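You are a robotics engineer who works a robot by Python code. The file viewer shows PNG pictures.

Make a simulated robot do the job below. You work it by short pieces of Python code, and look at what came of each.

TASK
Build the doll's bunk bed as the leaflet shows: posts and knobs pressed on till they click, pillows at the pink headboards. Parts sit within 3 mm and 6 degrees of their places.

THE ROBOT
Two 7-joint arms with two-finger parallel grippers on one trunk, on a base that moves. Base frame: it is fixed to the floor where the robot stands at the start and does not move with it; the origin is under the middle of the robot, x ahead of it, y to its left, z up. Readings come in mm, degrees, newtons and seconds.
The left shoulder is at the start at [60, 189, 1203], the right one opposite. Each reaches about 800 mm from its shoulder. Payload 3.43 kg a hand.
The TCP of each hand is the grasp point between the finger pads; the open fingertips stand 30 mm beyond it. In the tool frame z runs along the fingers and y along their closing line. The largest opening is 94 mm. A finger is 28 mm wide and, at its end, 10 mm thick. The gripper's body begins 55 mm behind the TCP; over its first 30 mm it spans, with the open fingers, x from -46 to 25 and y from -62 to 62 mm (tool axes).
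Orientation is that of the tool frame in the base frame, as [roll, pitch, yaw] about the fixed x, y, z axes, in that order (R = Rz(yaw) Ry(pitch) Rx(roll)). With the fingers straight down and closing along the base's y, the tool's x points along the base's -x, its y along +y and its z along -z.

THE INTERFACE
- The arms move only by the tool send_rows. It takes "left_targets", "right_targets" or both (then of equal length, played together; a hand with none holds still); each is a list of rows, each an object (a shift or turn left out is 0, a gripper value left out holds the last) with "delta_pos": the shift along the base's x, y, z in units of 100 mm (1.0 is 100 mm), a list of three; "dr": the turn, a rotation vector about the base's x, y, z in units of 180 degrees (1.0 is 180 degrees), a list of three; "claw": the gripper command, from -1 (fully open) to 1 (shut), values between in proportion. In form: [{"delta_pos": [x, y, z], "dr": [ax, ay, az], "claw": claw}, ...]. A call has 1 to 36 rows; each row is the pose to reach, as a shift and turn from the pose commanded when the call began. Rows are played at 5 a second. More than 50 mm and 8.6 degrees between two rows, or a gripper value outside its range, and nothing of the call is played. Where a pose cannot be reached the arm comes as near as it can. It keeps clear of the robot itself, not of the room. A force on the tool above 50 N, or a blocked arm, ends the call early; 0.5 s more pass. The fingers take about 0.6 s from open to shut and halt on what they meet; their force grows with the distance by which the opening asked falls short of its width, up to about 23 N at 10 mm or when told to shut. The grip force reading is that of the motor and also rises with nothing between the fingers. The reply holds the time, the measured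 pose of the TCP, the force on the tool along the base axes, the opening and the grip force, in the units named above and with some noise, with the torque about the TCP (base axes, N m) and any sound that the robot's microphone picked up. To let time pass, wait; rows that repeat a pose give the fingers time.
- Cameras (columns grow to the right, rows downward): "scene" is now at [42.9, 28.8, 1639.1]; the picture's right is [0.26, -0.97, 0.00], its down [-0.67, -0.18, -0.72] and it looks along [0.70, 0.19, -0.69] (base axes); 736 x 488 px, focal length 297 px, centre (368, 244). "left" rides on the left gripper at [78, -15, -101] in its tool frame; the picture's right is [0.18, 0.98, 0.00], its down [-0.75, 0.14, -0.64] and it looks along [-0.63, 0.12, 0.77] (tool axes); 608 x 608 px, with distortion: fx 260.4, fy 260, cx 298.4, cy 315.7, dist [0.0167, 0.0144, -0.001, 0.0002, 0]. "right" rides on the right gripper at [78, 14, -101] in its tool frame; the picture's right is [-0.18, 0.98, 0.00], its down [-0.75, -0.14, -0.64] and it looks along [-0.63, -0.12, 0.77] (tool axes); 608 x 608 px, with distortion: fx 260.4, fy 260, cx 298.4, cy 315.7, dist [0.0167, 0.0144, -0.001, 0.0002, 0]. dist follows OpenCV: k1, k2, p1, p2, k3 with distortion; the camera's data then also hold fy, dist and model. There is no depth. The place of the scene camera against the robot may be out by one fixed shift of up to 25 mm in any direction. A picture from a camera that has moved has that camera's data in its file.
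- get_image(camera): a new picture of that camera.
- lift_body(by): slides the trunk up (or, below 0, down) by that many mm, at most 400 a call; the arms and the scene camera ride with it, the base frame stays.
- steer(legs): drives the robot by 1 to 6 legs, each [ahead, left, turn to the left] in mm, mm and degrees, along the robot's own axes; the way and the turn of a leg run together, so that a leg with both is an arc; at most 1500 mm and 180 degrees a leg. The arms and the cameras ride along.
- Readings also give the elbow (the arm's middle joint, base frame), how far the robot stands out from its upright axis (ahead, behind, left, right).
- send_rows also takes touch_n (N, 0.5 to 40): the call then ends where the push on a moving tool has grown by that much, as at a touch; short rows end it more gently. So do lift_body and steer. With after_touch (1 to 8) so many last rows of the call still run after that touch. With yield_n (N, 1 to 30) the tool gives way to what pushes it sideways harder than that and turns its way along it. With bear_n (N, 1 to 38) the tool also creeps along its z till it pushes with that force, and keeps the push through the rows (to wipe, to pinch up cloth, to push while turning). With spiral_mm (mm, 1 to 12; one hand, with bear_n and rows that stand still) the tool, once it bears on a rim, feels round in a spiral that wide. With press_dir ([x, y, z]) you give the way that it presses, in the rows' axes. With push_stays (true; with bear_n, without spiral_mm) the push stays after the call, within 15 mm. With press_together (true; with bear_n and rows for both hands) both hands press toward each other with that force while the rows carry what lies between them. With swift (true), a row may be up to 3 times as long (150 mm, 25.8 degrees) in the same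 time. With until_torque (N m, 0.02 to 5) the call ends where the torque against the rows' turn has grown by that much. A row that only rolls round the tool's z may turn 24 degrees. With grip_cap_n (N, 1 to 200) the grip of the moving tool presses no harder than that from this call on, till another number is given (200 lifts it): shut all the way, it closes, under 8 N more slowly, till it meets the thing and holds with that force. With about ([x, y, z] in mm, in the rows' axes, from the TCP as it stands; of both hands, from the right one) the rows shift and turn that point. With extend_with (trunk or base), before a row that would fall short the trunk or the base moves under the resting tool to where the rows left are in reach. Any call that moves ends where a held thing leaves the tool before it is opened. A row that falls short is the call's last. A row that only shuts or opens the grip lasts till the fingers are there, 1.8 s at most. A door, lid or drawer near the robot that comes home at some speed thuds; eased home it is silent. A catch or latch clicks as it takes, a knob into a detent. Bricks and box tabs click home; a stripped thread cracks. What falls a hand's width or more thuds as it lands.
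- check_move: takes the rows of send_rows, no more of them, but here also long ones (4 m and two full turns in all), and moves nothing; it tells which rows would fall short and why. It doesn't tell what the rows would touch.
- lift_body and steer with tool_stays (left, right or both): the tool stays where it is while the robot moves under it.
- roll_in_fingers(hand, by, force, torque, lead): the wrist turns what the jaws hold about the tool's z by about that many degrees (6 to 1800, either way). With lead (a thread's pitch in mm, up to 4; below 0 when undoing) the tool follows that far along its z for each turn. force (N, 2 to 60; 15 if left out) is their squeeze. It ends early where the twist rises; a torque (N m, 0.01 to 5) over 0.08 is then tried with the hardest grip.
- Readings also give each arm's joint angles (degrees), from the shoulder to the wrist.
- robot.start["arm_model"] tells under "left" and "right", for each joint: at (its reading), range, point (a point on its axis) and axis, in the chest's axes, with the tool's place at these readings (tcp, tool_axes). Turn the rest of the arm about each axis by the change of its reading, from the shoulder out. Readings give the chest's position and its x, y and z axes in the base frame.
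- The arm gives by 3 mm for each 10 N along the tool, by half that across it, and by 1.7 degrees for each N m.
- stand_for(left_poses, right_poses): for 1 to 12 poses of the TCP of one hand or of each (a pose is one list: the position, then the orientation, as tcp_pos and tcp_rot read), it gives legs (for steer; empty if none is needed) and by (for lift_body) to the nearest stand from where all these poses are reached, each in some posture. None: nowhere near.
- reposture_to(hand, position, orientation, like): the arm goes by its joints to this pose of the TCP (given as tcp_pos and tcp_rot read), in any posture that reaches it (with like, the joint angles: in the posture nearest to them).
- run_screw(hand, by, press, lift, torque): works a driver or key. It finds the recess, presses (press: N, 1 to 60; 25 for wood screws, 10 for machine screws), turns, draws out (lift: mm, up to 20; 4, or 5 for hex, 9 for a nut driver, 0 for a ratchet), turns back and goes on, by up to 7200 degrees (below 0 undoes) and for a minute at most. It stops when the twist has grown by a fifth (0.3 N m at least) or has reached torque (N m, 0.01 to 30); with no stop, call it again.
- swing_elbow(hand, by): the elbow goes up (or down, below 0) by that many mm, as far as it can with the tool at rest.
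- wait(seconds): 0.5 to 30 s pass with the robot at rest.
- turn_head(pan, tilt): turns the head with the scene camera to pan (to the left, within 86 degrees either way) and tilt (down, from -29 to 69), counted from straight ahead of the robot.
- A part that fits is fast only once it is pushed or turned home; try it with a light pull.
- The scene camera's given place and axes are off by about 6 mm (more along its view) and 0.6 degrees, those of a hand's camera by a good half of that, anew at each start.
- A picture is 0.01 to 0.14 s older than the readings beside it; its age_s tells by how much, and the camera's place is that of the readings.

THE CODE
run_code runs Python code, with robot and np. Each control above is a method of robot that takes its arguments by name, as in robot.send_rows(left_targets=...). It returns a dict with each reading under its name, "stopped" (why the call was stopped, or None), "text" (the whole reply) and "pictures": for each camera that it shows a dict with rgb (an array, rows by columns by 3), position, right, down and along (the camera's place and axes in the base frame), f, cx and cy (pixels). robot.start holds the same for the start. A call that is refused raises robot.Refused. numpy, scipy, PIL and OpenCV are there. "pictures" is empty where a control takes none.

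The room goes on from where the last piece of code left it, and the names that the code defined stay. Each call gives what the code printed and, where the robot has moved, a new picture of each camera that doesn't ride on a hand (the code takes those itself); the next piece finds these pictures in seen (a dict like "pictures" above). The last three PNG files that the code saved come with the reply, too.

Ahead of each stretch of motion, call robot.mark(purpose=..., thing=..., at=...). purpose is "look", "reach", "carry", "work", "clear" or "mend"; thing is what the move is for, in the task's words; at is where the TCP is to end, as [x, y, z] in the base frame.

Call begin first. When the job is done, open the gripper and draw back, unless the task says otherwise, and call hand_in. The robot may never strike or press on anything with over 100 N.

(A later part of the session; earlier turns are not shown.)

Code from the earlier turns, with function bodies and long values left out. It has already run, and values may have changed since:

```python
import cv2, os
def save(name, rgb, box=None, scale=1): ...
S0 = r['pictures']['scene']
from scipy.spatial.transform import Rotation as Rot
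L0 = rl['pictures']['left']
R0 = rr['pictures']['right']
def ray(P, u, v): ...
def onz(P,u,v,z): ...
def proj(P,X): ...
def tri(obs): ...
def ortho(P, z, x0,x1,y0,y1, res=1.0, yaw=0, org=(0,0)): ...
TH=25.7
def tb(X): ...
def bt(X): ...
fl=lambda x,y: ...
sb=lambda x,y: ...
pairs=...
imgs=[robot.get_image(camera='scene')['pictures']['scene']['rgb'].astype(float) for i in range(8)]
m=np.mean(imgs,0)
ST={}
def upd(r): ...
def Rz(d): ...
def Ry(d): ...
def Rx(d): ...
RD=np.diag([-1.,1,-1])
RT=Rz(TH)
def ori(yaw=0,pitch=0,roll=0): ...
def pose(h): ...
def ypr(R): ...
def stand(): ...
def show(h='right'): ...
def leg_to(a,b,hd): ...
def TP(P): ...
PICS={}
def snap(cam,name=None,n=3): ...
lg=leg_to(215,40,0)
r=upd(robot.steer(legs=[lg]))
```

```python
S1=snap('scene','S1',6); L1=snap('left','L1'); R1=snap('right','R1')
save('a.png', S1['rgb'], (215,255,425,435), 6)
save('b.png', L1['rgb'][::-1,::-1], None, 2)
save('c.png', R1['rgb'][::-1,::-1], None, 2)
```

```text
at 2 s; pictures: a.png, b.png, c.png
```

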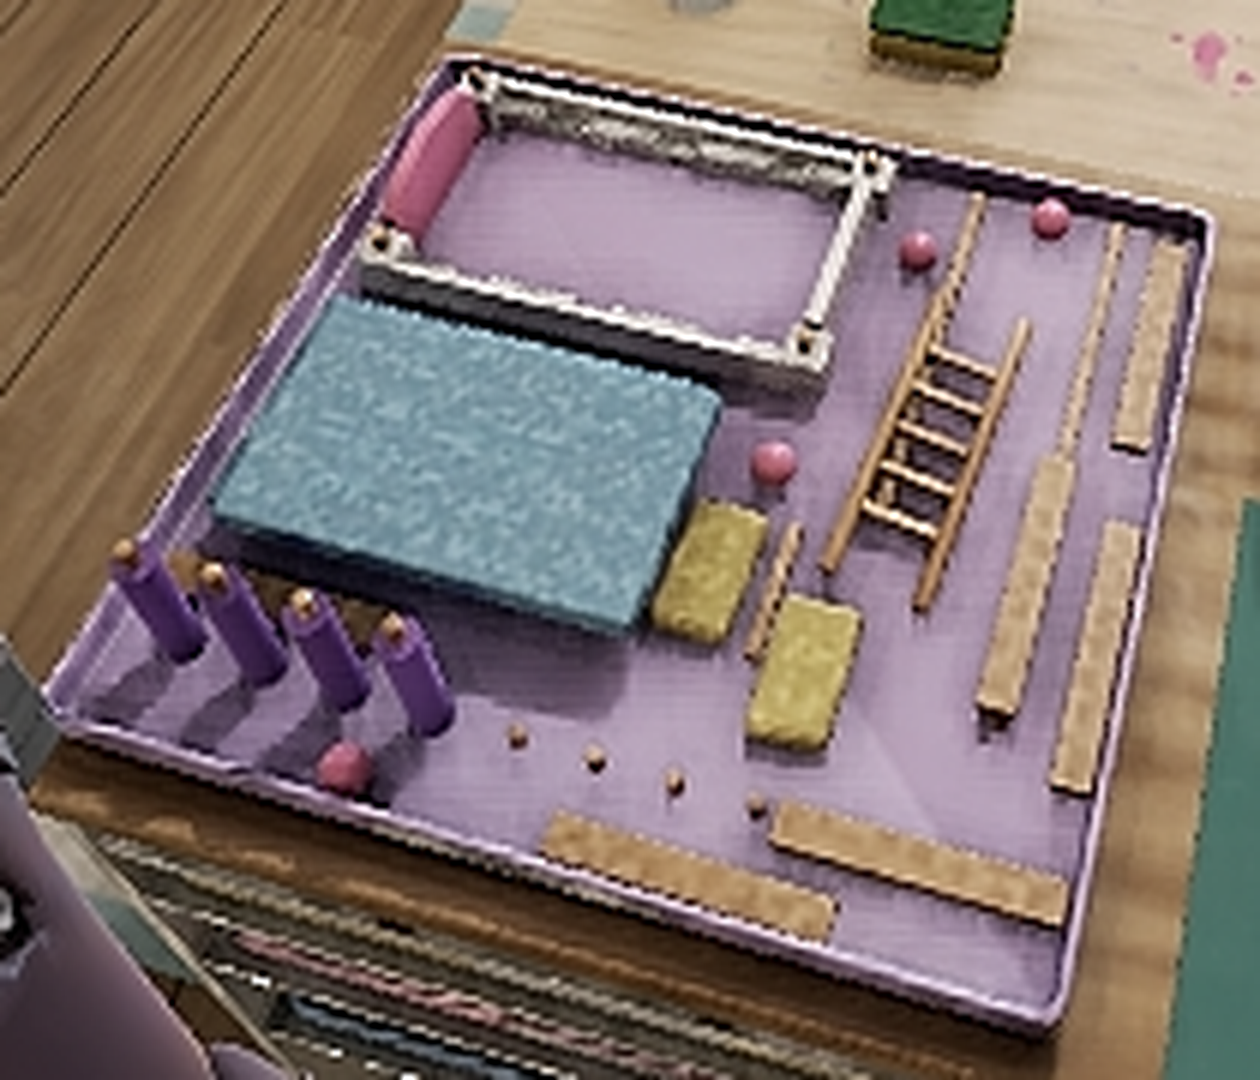

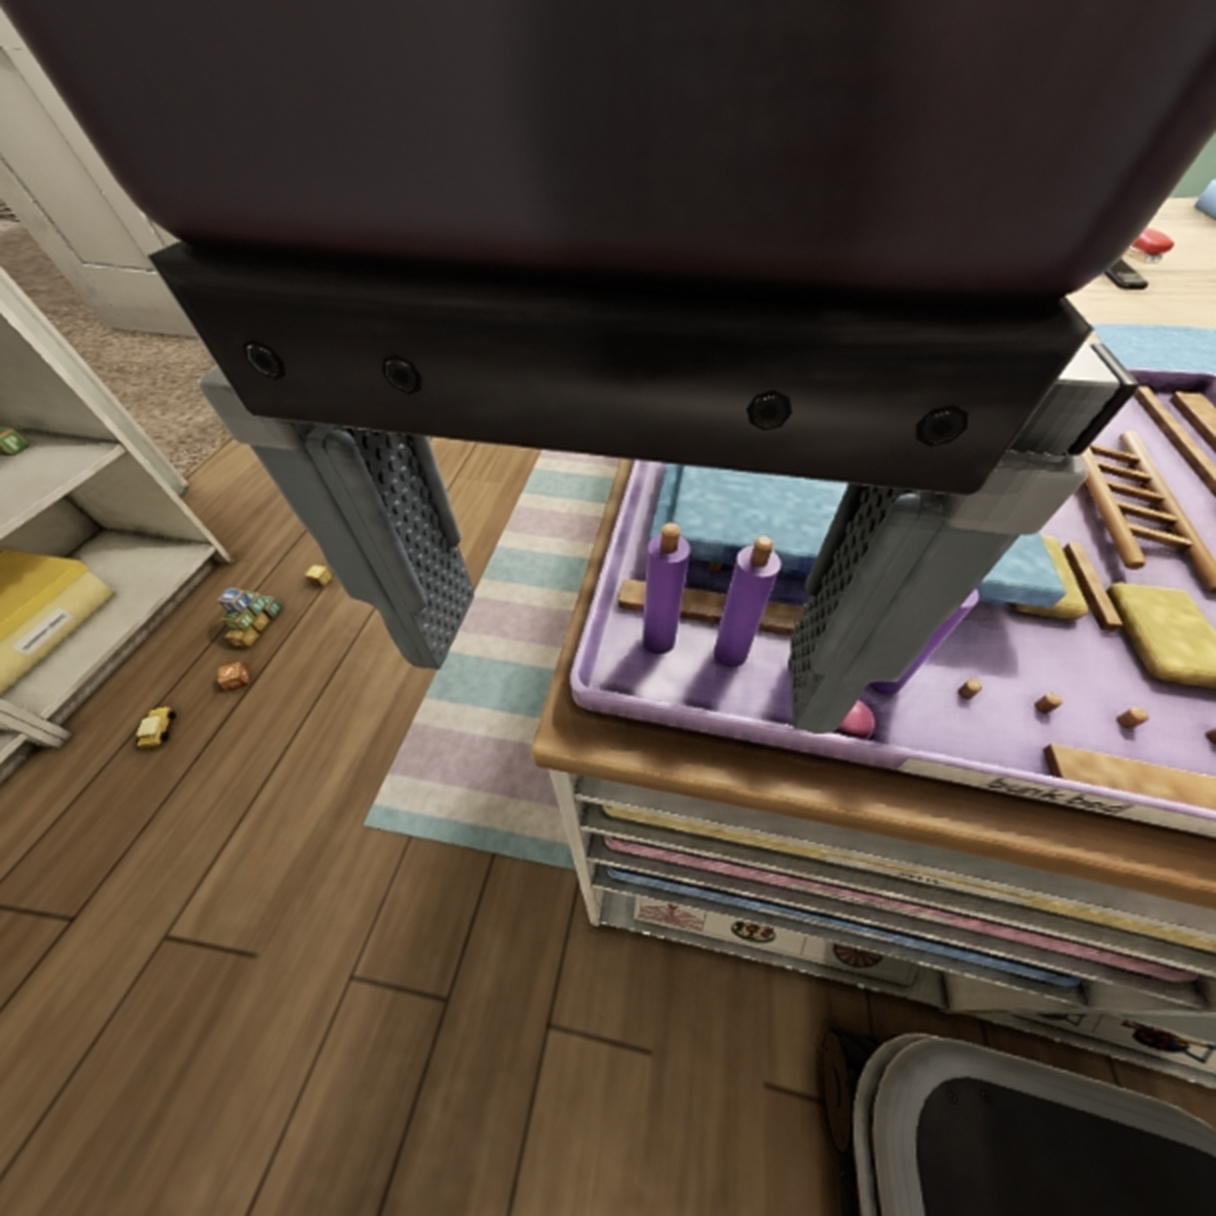

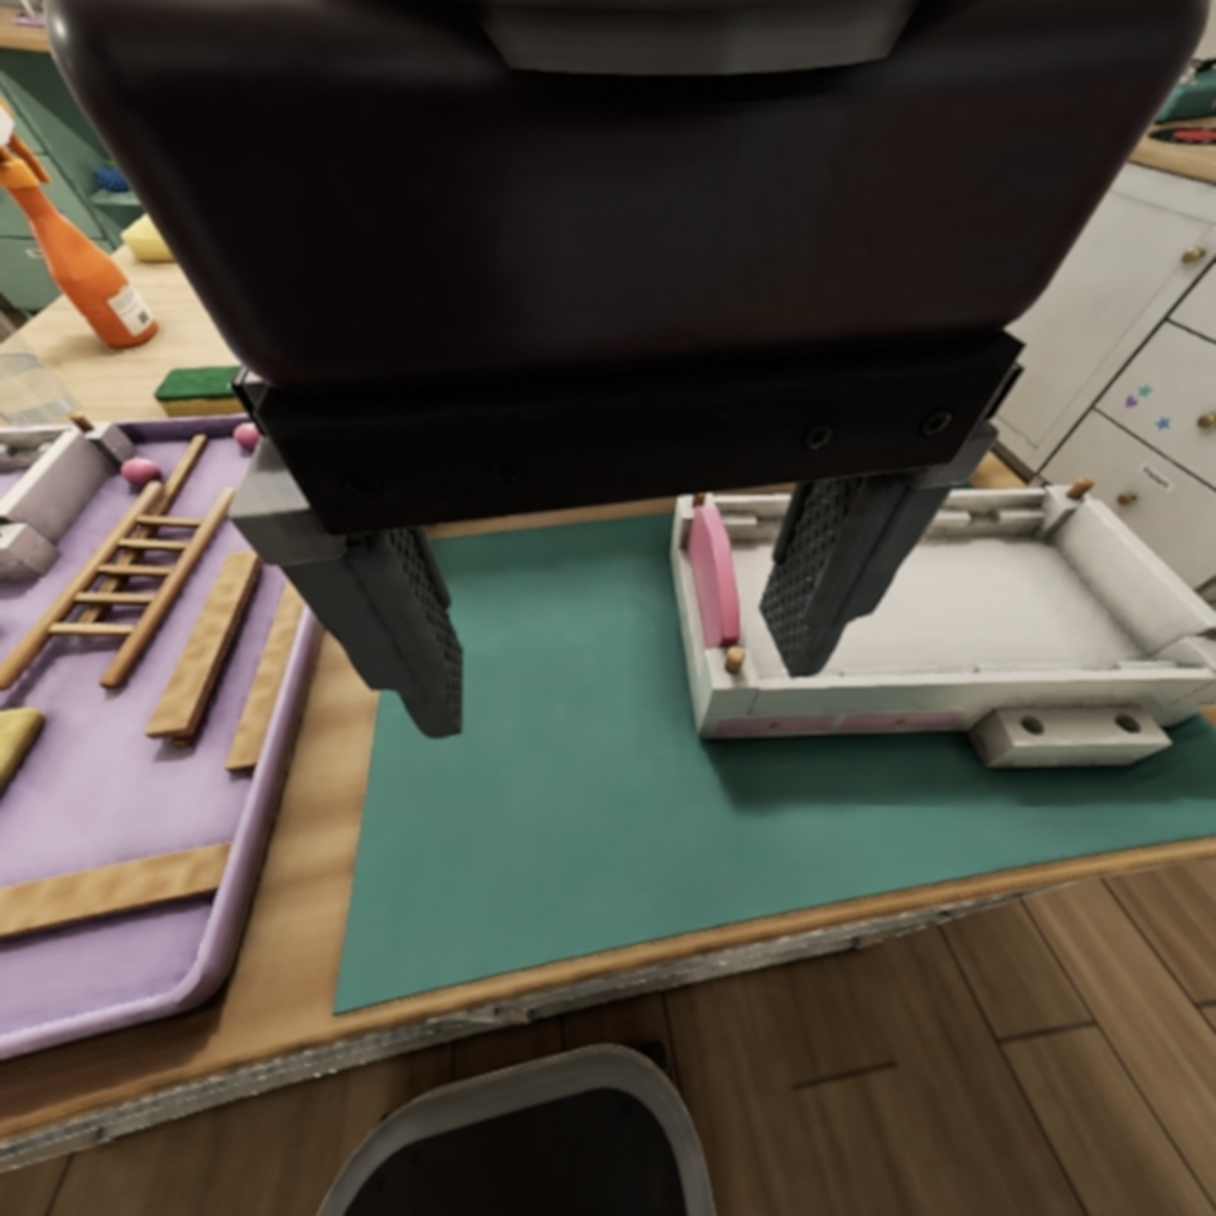

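```python
S0=PICS['S0']; L0=PICS['L0']; R0=PICS['R0']
print('leaf TL',tri([(S0,322.5,178),(S1,456,224)])); print('leaf BL',tri([(S0,333.5,264),(S1,438,326)]))
def path(p0,R0_,wps,vmax=40,wmax=7.5,blend=40,c0=None,nmin=1,acc=2.0):
    """wps: list of (pos,R[,claw]); gives list of (pos,R,claw) rows, rounded corners, eased ends"""
    P=[np.array(p0,float)]+[np.array(w[0],float) for w in wps]
    Rs=[R0_]
    for w in wps: Rs.append(Rs[-1] if w[1] is None else w[1])
    C=[c0]
    for w in wps: C.append(w[2] if len(w)>2 and w[2] is not None else C[-1])
    k=vmax/wmax
    pts=[];qs=[];cs=[]
    for i in range(len(wps)):
        rv=Rot.from_matrix(Rs[i+1]@Rs[i].T).as_rotvec()
        Ln=max(np.linalg.norm(P[i+1]-P[i]),k*np.degrees(np.linalg.norm(rv)),1e-3)
        n=max(int(np.ceil(Ln*2)),2); t=np.arange(n)/n
        pts.append(P[i]+t[:,None]*(P[i+1]-P[i]))
        qs.append((Rot.from_rotvec(t[:,None]*rv)*Rot.from_matrix(Rs[i])).as_quat())
        cs.append(C[i]+t*(C[i+1]-C[i]))
    pts=np.vstack(pts+[P[-1][None]]); qs=np.vstack(qs+[Rot.from_matrix(Rs[-1]).as_quat()[None]]); cs=np.concatenate(cs+[[C[-1]]])
    for i in range(1,len(qs)):
        if qs[i]@qs[i-1]<0: qs[i]=-qs[i]
    D=np.hstack([pts,qs,cs[:,None]]); N=len(D)
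    if len(wps)>1 and blend>0:
        cum=np.vstack([np.zeros(8),np.cumsum(D,0)]); i=np.arange(N)
        w=np.minimum(np.minimum(i,N-1-i),int(blend*2))
        D=(cum[i+w+1]-cum[i-w])/(2*w+1)[:,None]
    Q=Rot.from_quat(D[:,3:7])
    ds=np.maximum(np.linalg.norm(np.diff(D[:,:3],axis=0),axis=1),k*np.degrees((Q[1:]*Q[:-1].inv()).magnitude()))+1e-9
    s=np.concatenate([[0],np.cumsum(ds)]); Ltot=s[-1]
    n=max(nmin,1)
    while True:
        t=(np.arange(n)+.5); v=np.minimum(1,np.minimum(t,n-t)/acc+0.1)
        if v.max()*Ltot/v.sum()<=vmax: break
        n+=1
    sk=np.cumsum(v)/v.sum()*Ltot
    out=[]
    for x in sk:
        d=np.array([np.interp(x,s,D[:,j]) for j in range(8)])
        out.append((d[:3],Rot.from_quat(d[3:7]).as_matrix(),float(np.clip(d[7],-1,1))))
    return out
CMD={h:list(pose(h))+[-1.0] for h in('left','right')}
def resync(h):
    p,R=pose(h); CMD[h][0]=p; CMD[h][1]=R
def mkrows(h,rows):
    p0,Rc,_=CMD[h]
    return [dict(delta_pos=[float(x) for x in RT@(p-p0)/100],dr=[float(x) for x in RT@Rot.from_matrix(R@Rc.T).as_rotvec()/np.pi],claw=float(c)) for p,R,c in rows]
def plan(h,wps,**kw): return path(CMD[h][0],CMD[h][1],wps,c0=CMD[h][2],**kw)
def cl(w): return float(np.clip(1-2*w/94.,-1,1))
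def check(h,rows):
    r=robot.check_move(**{h+'_targets':mkrows(h,rows[:36])}); print(r['text']); return r
def extra(r):
    keys=('time_s','left_','right_','trunk travel','robot x','stands out','chest','head pan')
    t=[l for l in r['text'].split('\n') if l.strip() and not l.startswith(keys)]
    if t: print('  >>',' | '.join(t))
def play(h,rows,quiet=False,**kw):
    assert len(rows)<=36,len(rows)
    r=upd(robot.send_rows(**{h+'_targets':mkrows(h,rows)},**kw))
    CMD[h]=[rows[-1][0].copy(),rows[-1][1].copy(),rows[-1][2]]
    if r['stopped'] or 'bear_n' in kw or 'yield_n' in kw: resync(h)
    if not quiet: show(h); 
    extra(r)
    return r
def mark(p,thing,at): robot.mark(purpose=p,thing=thing,at=[float(round(v,1)) for v in bt(at)])
rows=plan('right',[([720,-250,1030],ori(0,58))]); print(len(rows)); check('right',rows)
```

```text
leaf TL (array([ 945. ,   -6.9, 1107.2]), [0.15853917462154266, 0.1585391746215082])
leaf BL (array([749.7,  -8. , 888. ]), [2.064023215313429, 2.0640232153134273])
10
every row is in reach
at 2 s; pictures: scene
```

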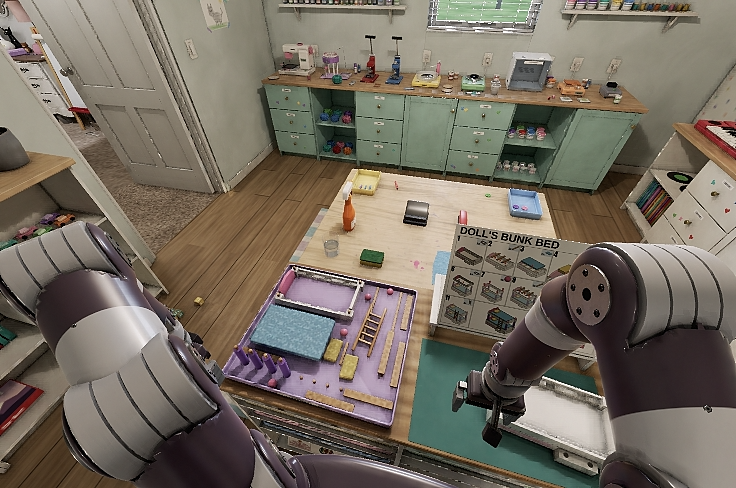

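```python
save('a.png', S0['rgb'], (310,165,370,295), 8)
save('b.png', S1['rgb'], (415,215,505,350), 8)
save('c.png', R0['rgb'][::-1,::-1], (0,0,160,280), 4)
```

```text
at 2 s; pictures: a.png, b.png, c.png
```

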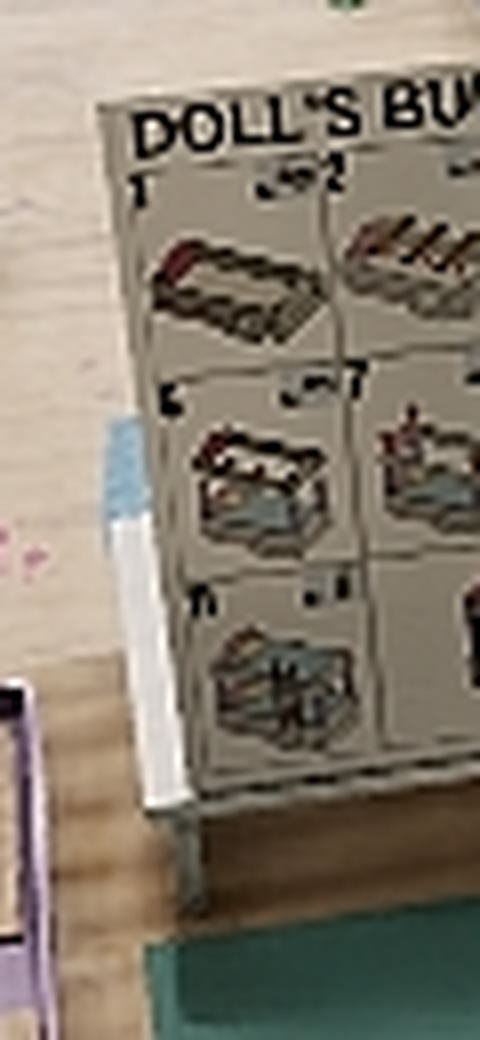

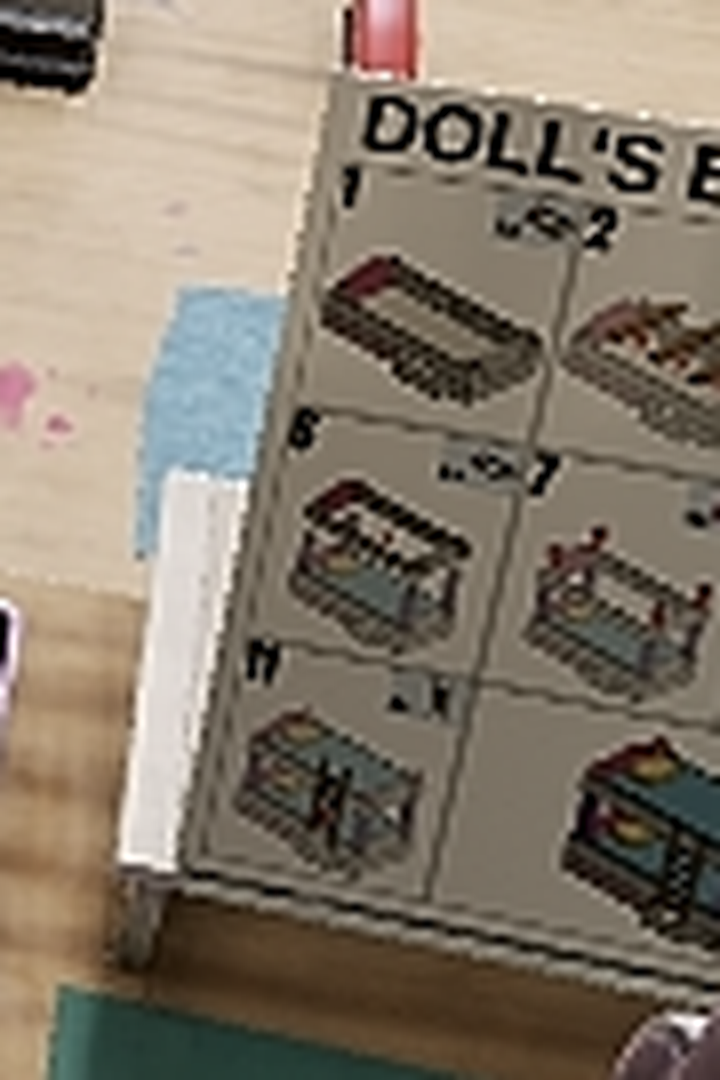

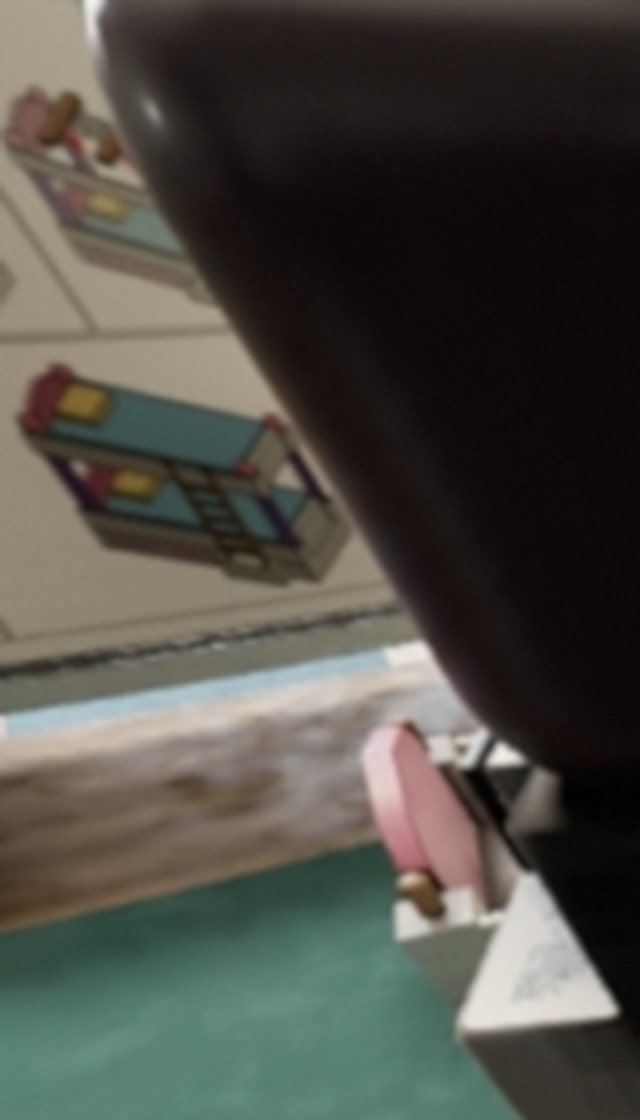

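```python
def cr(box,s):
    return lambda x,y:(box[0]+(x+.5)/s-.5, box[1]+(y+.5)/s-.5)
def crf(box,s):
    return lambda x,y:(607-(box[0]+(x+.5)/s-.5), 607-(box[1]+(y+.5)/s-.5))
A=cr((310,165),8); B=cr((415,215),8); C=crf((0,0),4)
for k,a,b in [('TL',(97,104),(334,74)),('shelf FL',(143,808),(120,864)),('shelf BL',(108,520),(165,472)),('leg',(190,912),(130,968)),('mat BL',(145,945),(60,985)),('11',(203,600),(262,660)),('6',(170,398),(302,428)),('grid',(383,748),(427,900)),('grid2',(364,555),(474,684))]:
    print(k,*tri([(S0,*A(*a)),(S1,*B(*b))]))
print('grid', *tri([(S0,*A(383,748)),(S1,*B(427,900)),(R0,*C(10,640))]))
print('peg FL', *tri([(S0,393.5,304),(R1,607-735/2,607-655/2),(R0,*C(415,885))]))
print('peg BR', *tri([(S0,461.2,271),(R1,607-1085/2,607-485/2)]))
```

```text
TL [ 931.5   -5.2 1117.8] [1.2657905606165427, 1.265790560616617]
shelf FL [776.   13.7 855.7] [1.7224328847304524, 1.7224328847305286]
shelf BL [976.1  14.4 854. ] [0.6376493876452249, 0.6376493876452627]
leg [786.2  -1.5 768.5] [1.9503368559171537, 1.9503368559171148]
mat BL [778.9  22.8 757.1] [0.5091546739892123, 0.5091546739891638]
11 [827.9 -23.1 927.3] [0.6270688890369005, 0.6270688890369243]
6 [ 868.9  -19.5 1008.9] [0.5806470594658982, 0.5806470594657239]
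grid [782.4 -95.4 866.4] [1.5968945963434962, 1.5968945963433638]
grid2 [819.9 -93.8 948.7] [0.07422329616083433, 0.07422329616079039]
grid [789.8 -95.9 855.7] [1.3937082023870473, 3.3607668589568536, 3.2523610690069815]
peg FL [ 593.2 -175.4  824.5] [6.396003295709352, 4.9477190255697705, 1.6372494716328083]
peg BR [ 697.8 -469.3  805.5] [3.0177392401352154, 3.0177392401351666]
at 2 s; pictures: none, as the robot has not moved
```

```python
mark('look','leaflet',[765,-235,1085])
rows=plan('right',[([765,-235,1085],ori(0,43))]); 
r=play('right',rows)
R2=snap('right','R2',6)
save('a.png', R2['rgb'][::-1,::-1], (0,200,608,608), 2.4)
```

```text
right t 4.9 pos [ 764.  -237.3 1085.3] ypr [ 0.2 42.9 -0.1] w 93.8 gf 0.0 F [-1.1 -0.8  0.5] T [-4. -9. 10.] J [14.6, 28.3, 5.2, 117.3, -39.4, -16.2, 27.2] stop None
  >> right joints allow a turn about the tool's z of: [140.0, -300.0]
at 5 s; pictures: scene, a.png
```

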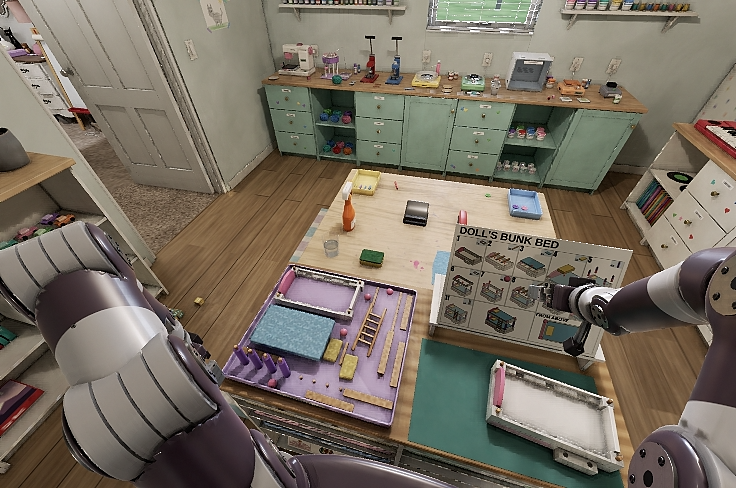

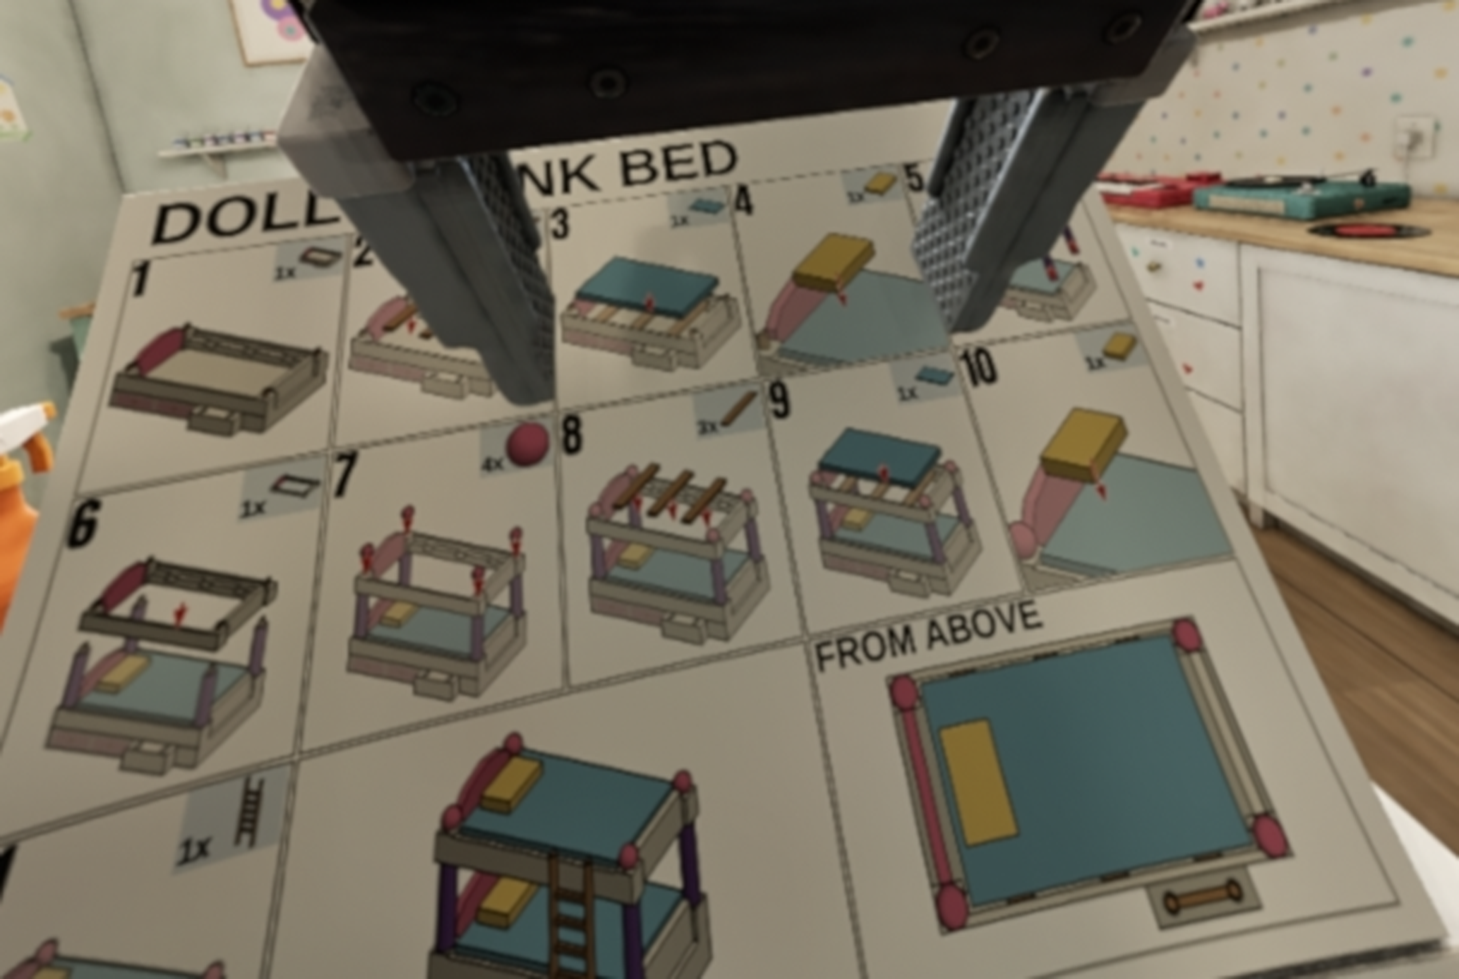

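```python
S2=snap('scene','S2',6)
D=crf((0,200),2.4)
def und(P,pts):
    K=np.array([[P['f'],0,P['cx']],[0,P['fy'],P['cy']],[0,0,1.]])
    return cv2.undistortPoints(np.array(pts,float)[:,None,:],K,np.array(P['dist'],float))[:,0]
# grid points (col,row)
g={(0,0):(134,261),(0,1):(76,498),(1,1):(331,449),(2,1):(556,410),(3,1):(763,377),(4,1):(954,349),(1,2):(297,760),(2,2):(567,689),(3,2):(807,637),(4,2):(1028,592),(5,2):(1232,558),(5,3):(1399,902),(3,0):(729,187),(1,0):(350,235)}
src=und(R2,[D(*v) for v in g.values()]); dst=np.array(list(g.keys()),float)
H,_=cv2.findHomography(dst,src,0)
h1,h2=np.linalg.norm(H[:,0]),np.linalg.norm(H[:,1]); print('aspect',h2/h1,'ortho',H[:,0]@H[:,1]/h1/h2)
asp=h2/h1
def leaf(P,H,c0,c1,r0,r1,s):
    cs=np.arange(c0,c1,1/s); rs=np.arange(r0,r1,1/(s*asp))
    Cc,Rr=np.meshgrid(cs,rs); X=np.stack([Cc.ravel(),Rr.ravel(),np.ones(Cc.size)],1)@H.T
    X=X/X[:,2:]; W=P['position']+X[:,:1]*P['right']+X[:,1:2]*P['down']+P['along']
    uv=proj(P,W).reshape(Cc.shape+(2,)).astype(np.float32)
    im=cv2.remap(P['rgb'],uv[...,0],uv[...,1],cv2.INTER_CUBIC).astype(np.float32)
    bl=cv2.GaussianBlur(im,(0,0),s/90); im=np.clip((im+(im-bl)*1.0)*1.3,0,255)
    return im.astype(np.uint8)
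save('a.png',leaf(R2,H,3,5.05,2,3.05,650))
save('b.png',leaf(R2,H,0,5.05,0,3.05,290))
save('c.png',S2['rgb'],(470,335,640,488),7)
```

```text
aspect 1.0885065013473287 ortho -0.0014446940341328739
at 5 s; pictures: a.png, b.png, c.png
```

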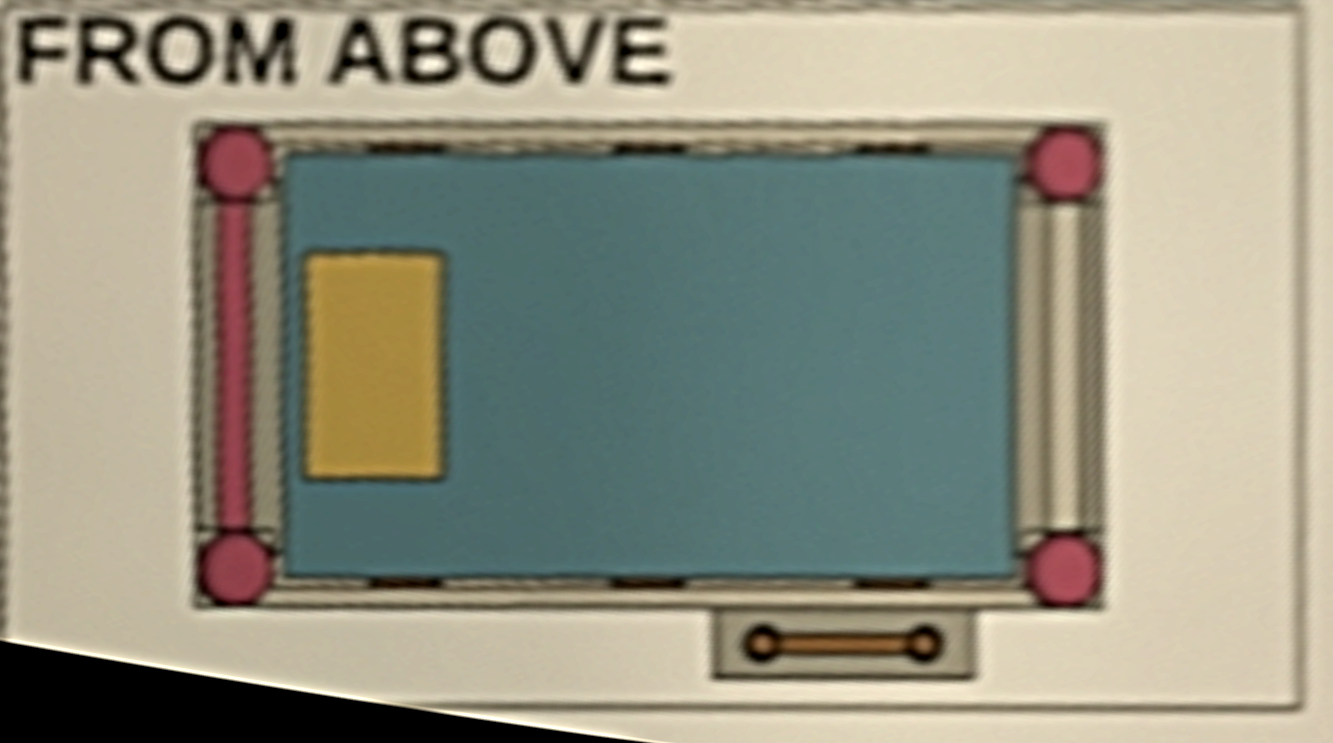

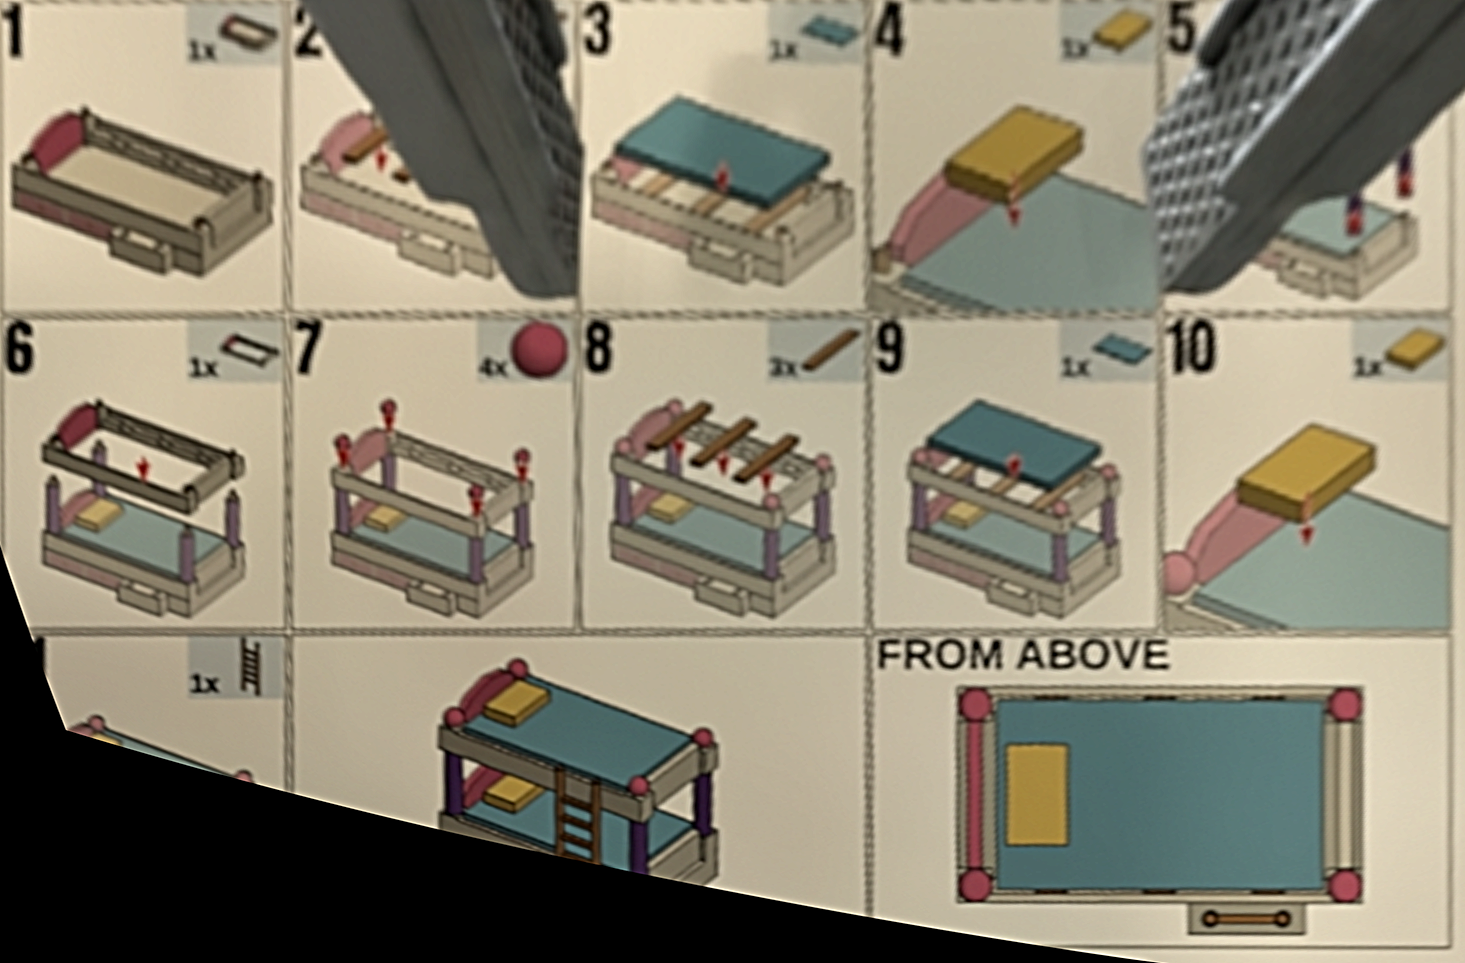

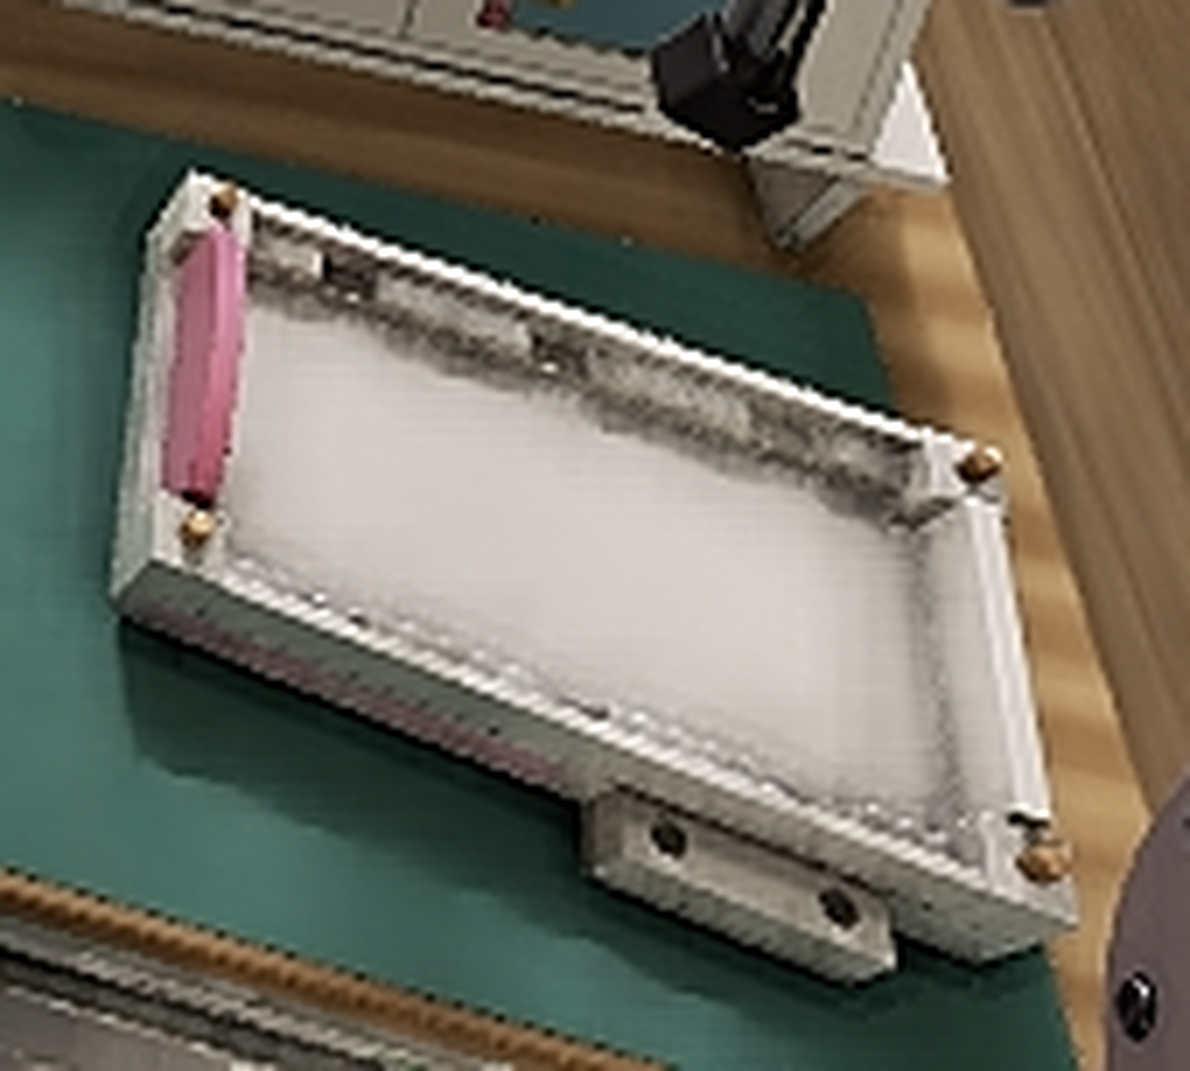

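```python
mark('look','lower frame',[650,-320,965])
rows=plan('right',[([650,-320,965],ori(0,0))]); 
r=play('right',rows)
R3=snap('right','R3',6)
save('a.png', R3['rgb'][::-1,::-1], (60,230,560,608), 2.8)
```

```text
right t 6.6 pos [ 675.8 -304.9  996. ] ypr [-0.3 11.   0.2] w 93.8 gf 0.2 F [-0.4 -1.1  0. ] T [-13.  -5. -10.] J [23.7, 46.0, -11.2, 118.3, -163.9, -17.4, 141.3] stop None
  >> right hand out of reach, approached as far as the arm can: row 6 (row 6: joint 5 at its end (1 is at the shoulder); short by 12.0 mm and 3.0 degrees) | right joints allow a turn about the tool's z of: [30.0, -310.0]
at 7 s; pictures: scene, a.png
```

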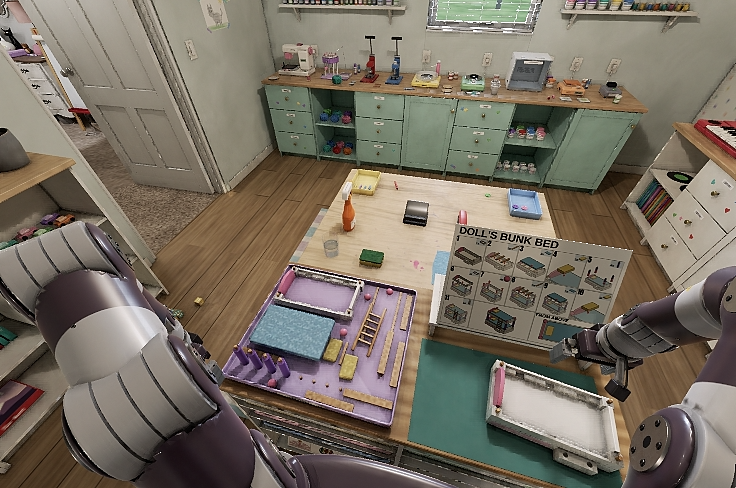

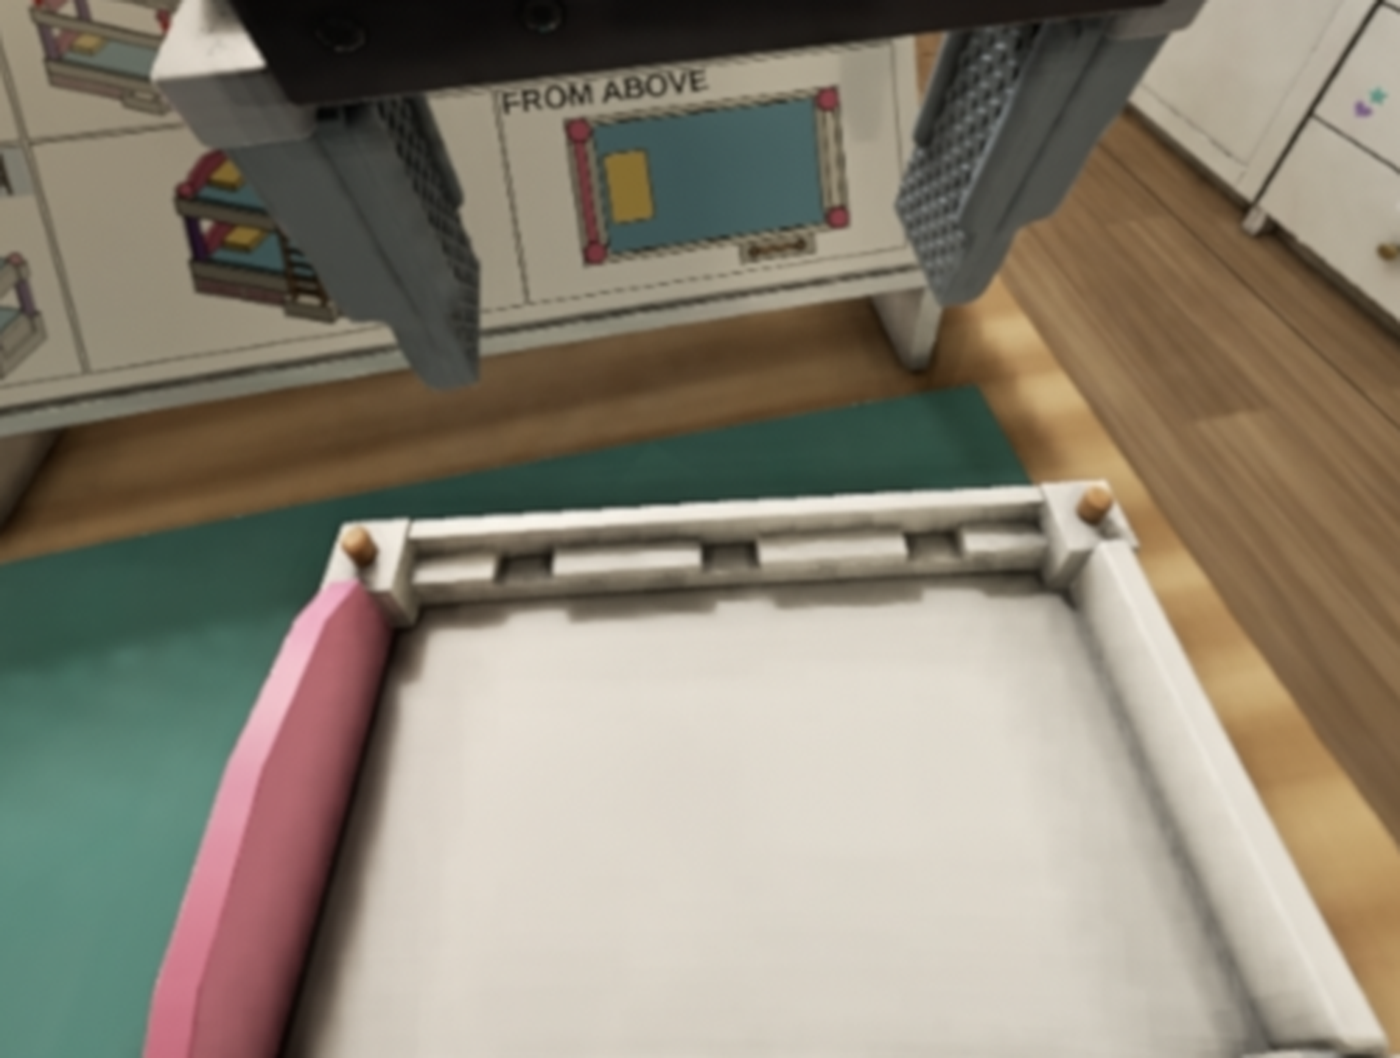

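```python
from scipy.optimize import least_squares
AM=robot.start['arm_model']
def fk_chest(h,q,all=False):
    m=AM[h]; T=np.eye(4); pts=[]
    for i in range(7):
        ax=np.array(m['axis'][i]); ax=ax/np.linalg.norm(ax); p=np.array(m['point'][i])
        pts.append(T[:3,:3]@p+T[:3,3])
        Rr=Rot.from_rotvec(ax*np.radians(q[i]-m['at'][i])).as_matrix(); M=np.eye(4); M[:3,:3]=Rr; M[:3,3]=p-Rr@p; T=T@M
    p=T[:3,:3]@np.array(m['tcp'])+T[:3,3]; R=T[:3,:3]@np.array(m['tool_axes']).T
    return (p,R,pts) if all else (p,R)
def chest():
    return tb(ST['chest position']), RT.T@np.array(ST['chest axes']).T
def fk(h,q,ch=None):
    c,Rc=ch or chest(); p,R=fk_chest(h,q); return c+Rc@p, Rc@R
def ik(h,p,R,q0=None,ch=None):
    q0=np.array(ST[h+'_joint angles'] if q0 is None else q0,float); rg=np.array(AM[h]['range'])
    def f(q):
        pp,RR=fk(h,q,ch); return np.concatenate([pp-p,Rot.from_matrix(RR@R.T).as_rotvec()*200,(q-q0)*0.003])
    s=least_squares(f,np.clip(q0,rg[:,0]+.1,rg[:,1]-.1),bounds=(rg[:,0],rg[:,1])); return s.x, np.linalg.norm(s.fun[:6])
print(fk('right',ST['right_joint angles'])[0], pose('right')[0], ypr(fk('right',ST['right_joint angles'])[1]))
def rpy(R): return [float(x) for x in Rot.from_matrix(RT@R).as_euler('xyz',degrees=True)]
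for p in ([620,-290,965],[620,-200,965],[700,135,900]):
    print(ik('right',np.array(p),ori(0,0),[0,35,20,105,0,20,0]))
E=crf((60,230),2.8); F=cr((470,335),7); G=crf((0,0),2)
print('peg BL',*tri([(R3,*E(355,540)),(R1,*G(699,497))]),*tri([(R3,*E(355,540)),(S2,*F(226,198))]))
print('peg BR',*tri([(R3,*E(1098,498)),(R1,*G(1086,484))]),*tri([(R3,*E(1098,498)),(S2,*F(988,460))]))
print('mat BR',*tri([(R3,*E(976,386)),(S2,*F(862,298))]))
print('notch3 r',*tri([(R3,*E(961,533)),(R1,*G(997,511))]))
print('notch3 l',*tri([(R3,*E(904,535)),(R1,*G(967,512))]))
```

```text
[ 674.2 -305.   997.4] [ 675.8 -304.9  996. ] [-0.3 11.2  0.3]
(array([ 22.3,  32.9,  19. , 105.9,  -0.1,  22.2, -22.5]), np.float64(0.00022368867836963202))
(array([  8.3,  29.7,  20.9, 110.8,  -0.1,  18.6,  -8.5]), np.float64(0.00010050647609885399))
(array([-34.4,  64.6,   6.9,  68.4,  -0.1,  40.2,  34.2]), np.float64(0.000408426074395626))
peg BL [ 717.5 -186.4  823.7] [3.11043474858359, 3.110434748583512] [ 707.7 -193.8  846.5] [0.4893816268706272, 0.48938162687049996]
peg BR [ 681.4 -441.4  822.3] [2.073166975761212, 2.0731669757613735] [ 643.3 -395.9  914.5] [9.550384347405437, 9.550384347405439]
mat BR [ 663.8 -358.4  947.4] [4.042079719691528, 4.042079719691458]
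notch3 r [ 688.8 -398.6  798.9] [1.5399929710302553, 1.5399929710300415]
notch3 l [ 692.  -377.9  798.8] [1.7011578755323369, 1.70115787553243]
at 7 s; pictures: none, as the robot has not moved
```

```python
p=np.array([610,-265,950.]); R=ori(0,0)
q,e=ik('right',p,R,[10,38,20,102,0,20,-10]); print(q,e)
mark('mend','wrist posture on the way to the slats',p)
r=upd(robot.reposture_to(hand='right',position=[float(x) for x in bt(p)],orientation=rpy(R),like=[float(x) for x in q]))
show(); extra(r); resync('right')
R4=snap('right','R4',6)
save('a.png', R4['rgb'][::-1,::-1], (110,230,610,608), 2.8)
```

```text
[ 19.2  32.5  21.5 108.5  -0.1  17.5 -19.3] 0.00011604287350026798
right t 9.9 pos [ 610.6 -265.1  950.4] ypr [-0.  -0.2 -0.1] w 93.8 gf 0.1 F [0.4 0.1 0.2] T [-9. 27.  0.] J [19.3, 46.4, -5.8, 124.4, -0.4, 15.1, -19.1] stop None
at 10 s; pictures: scene, a.png
```

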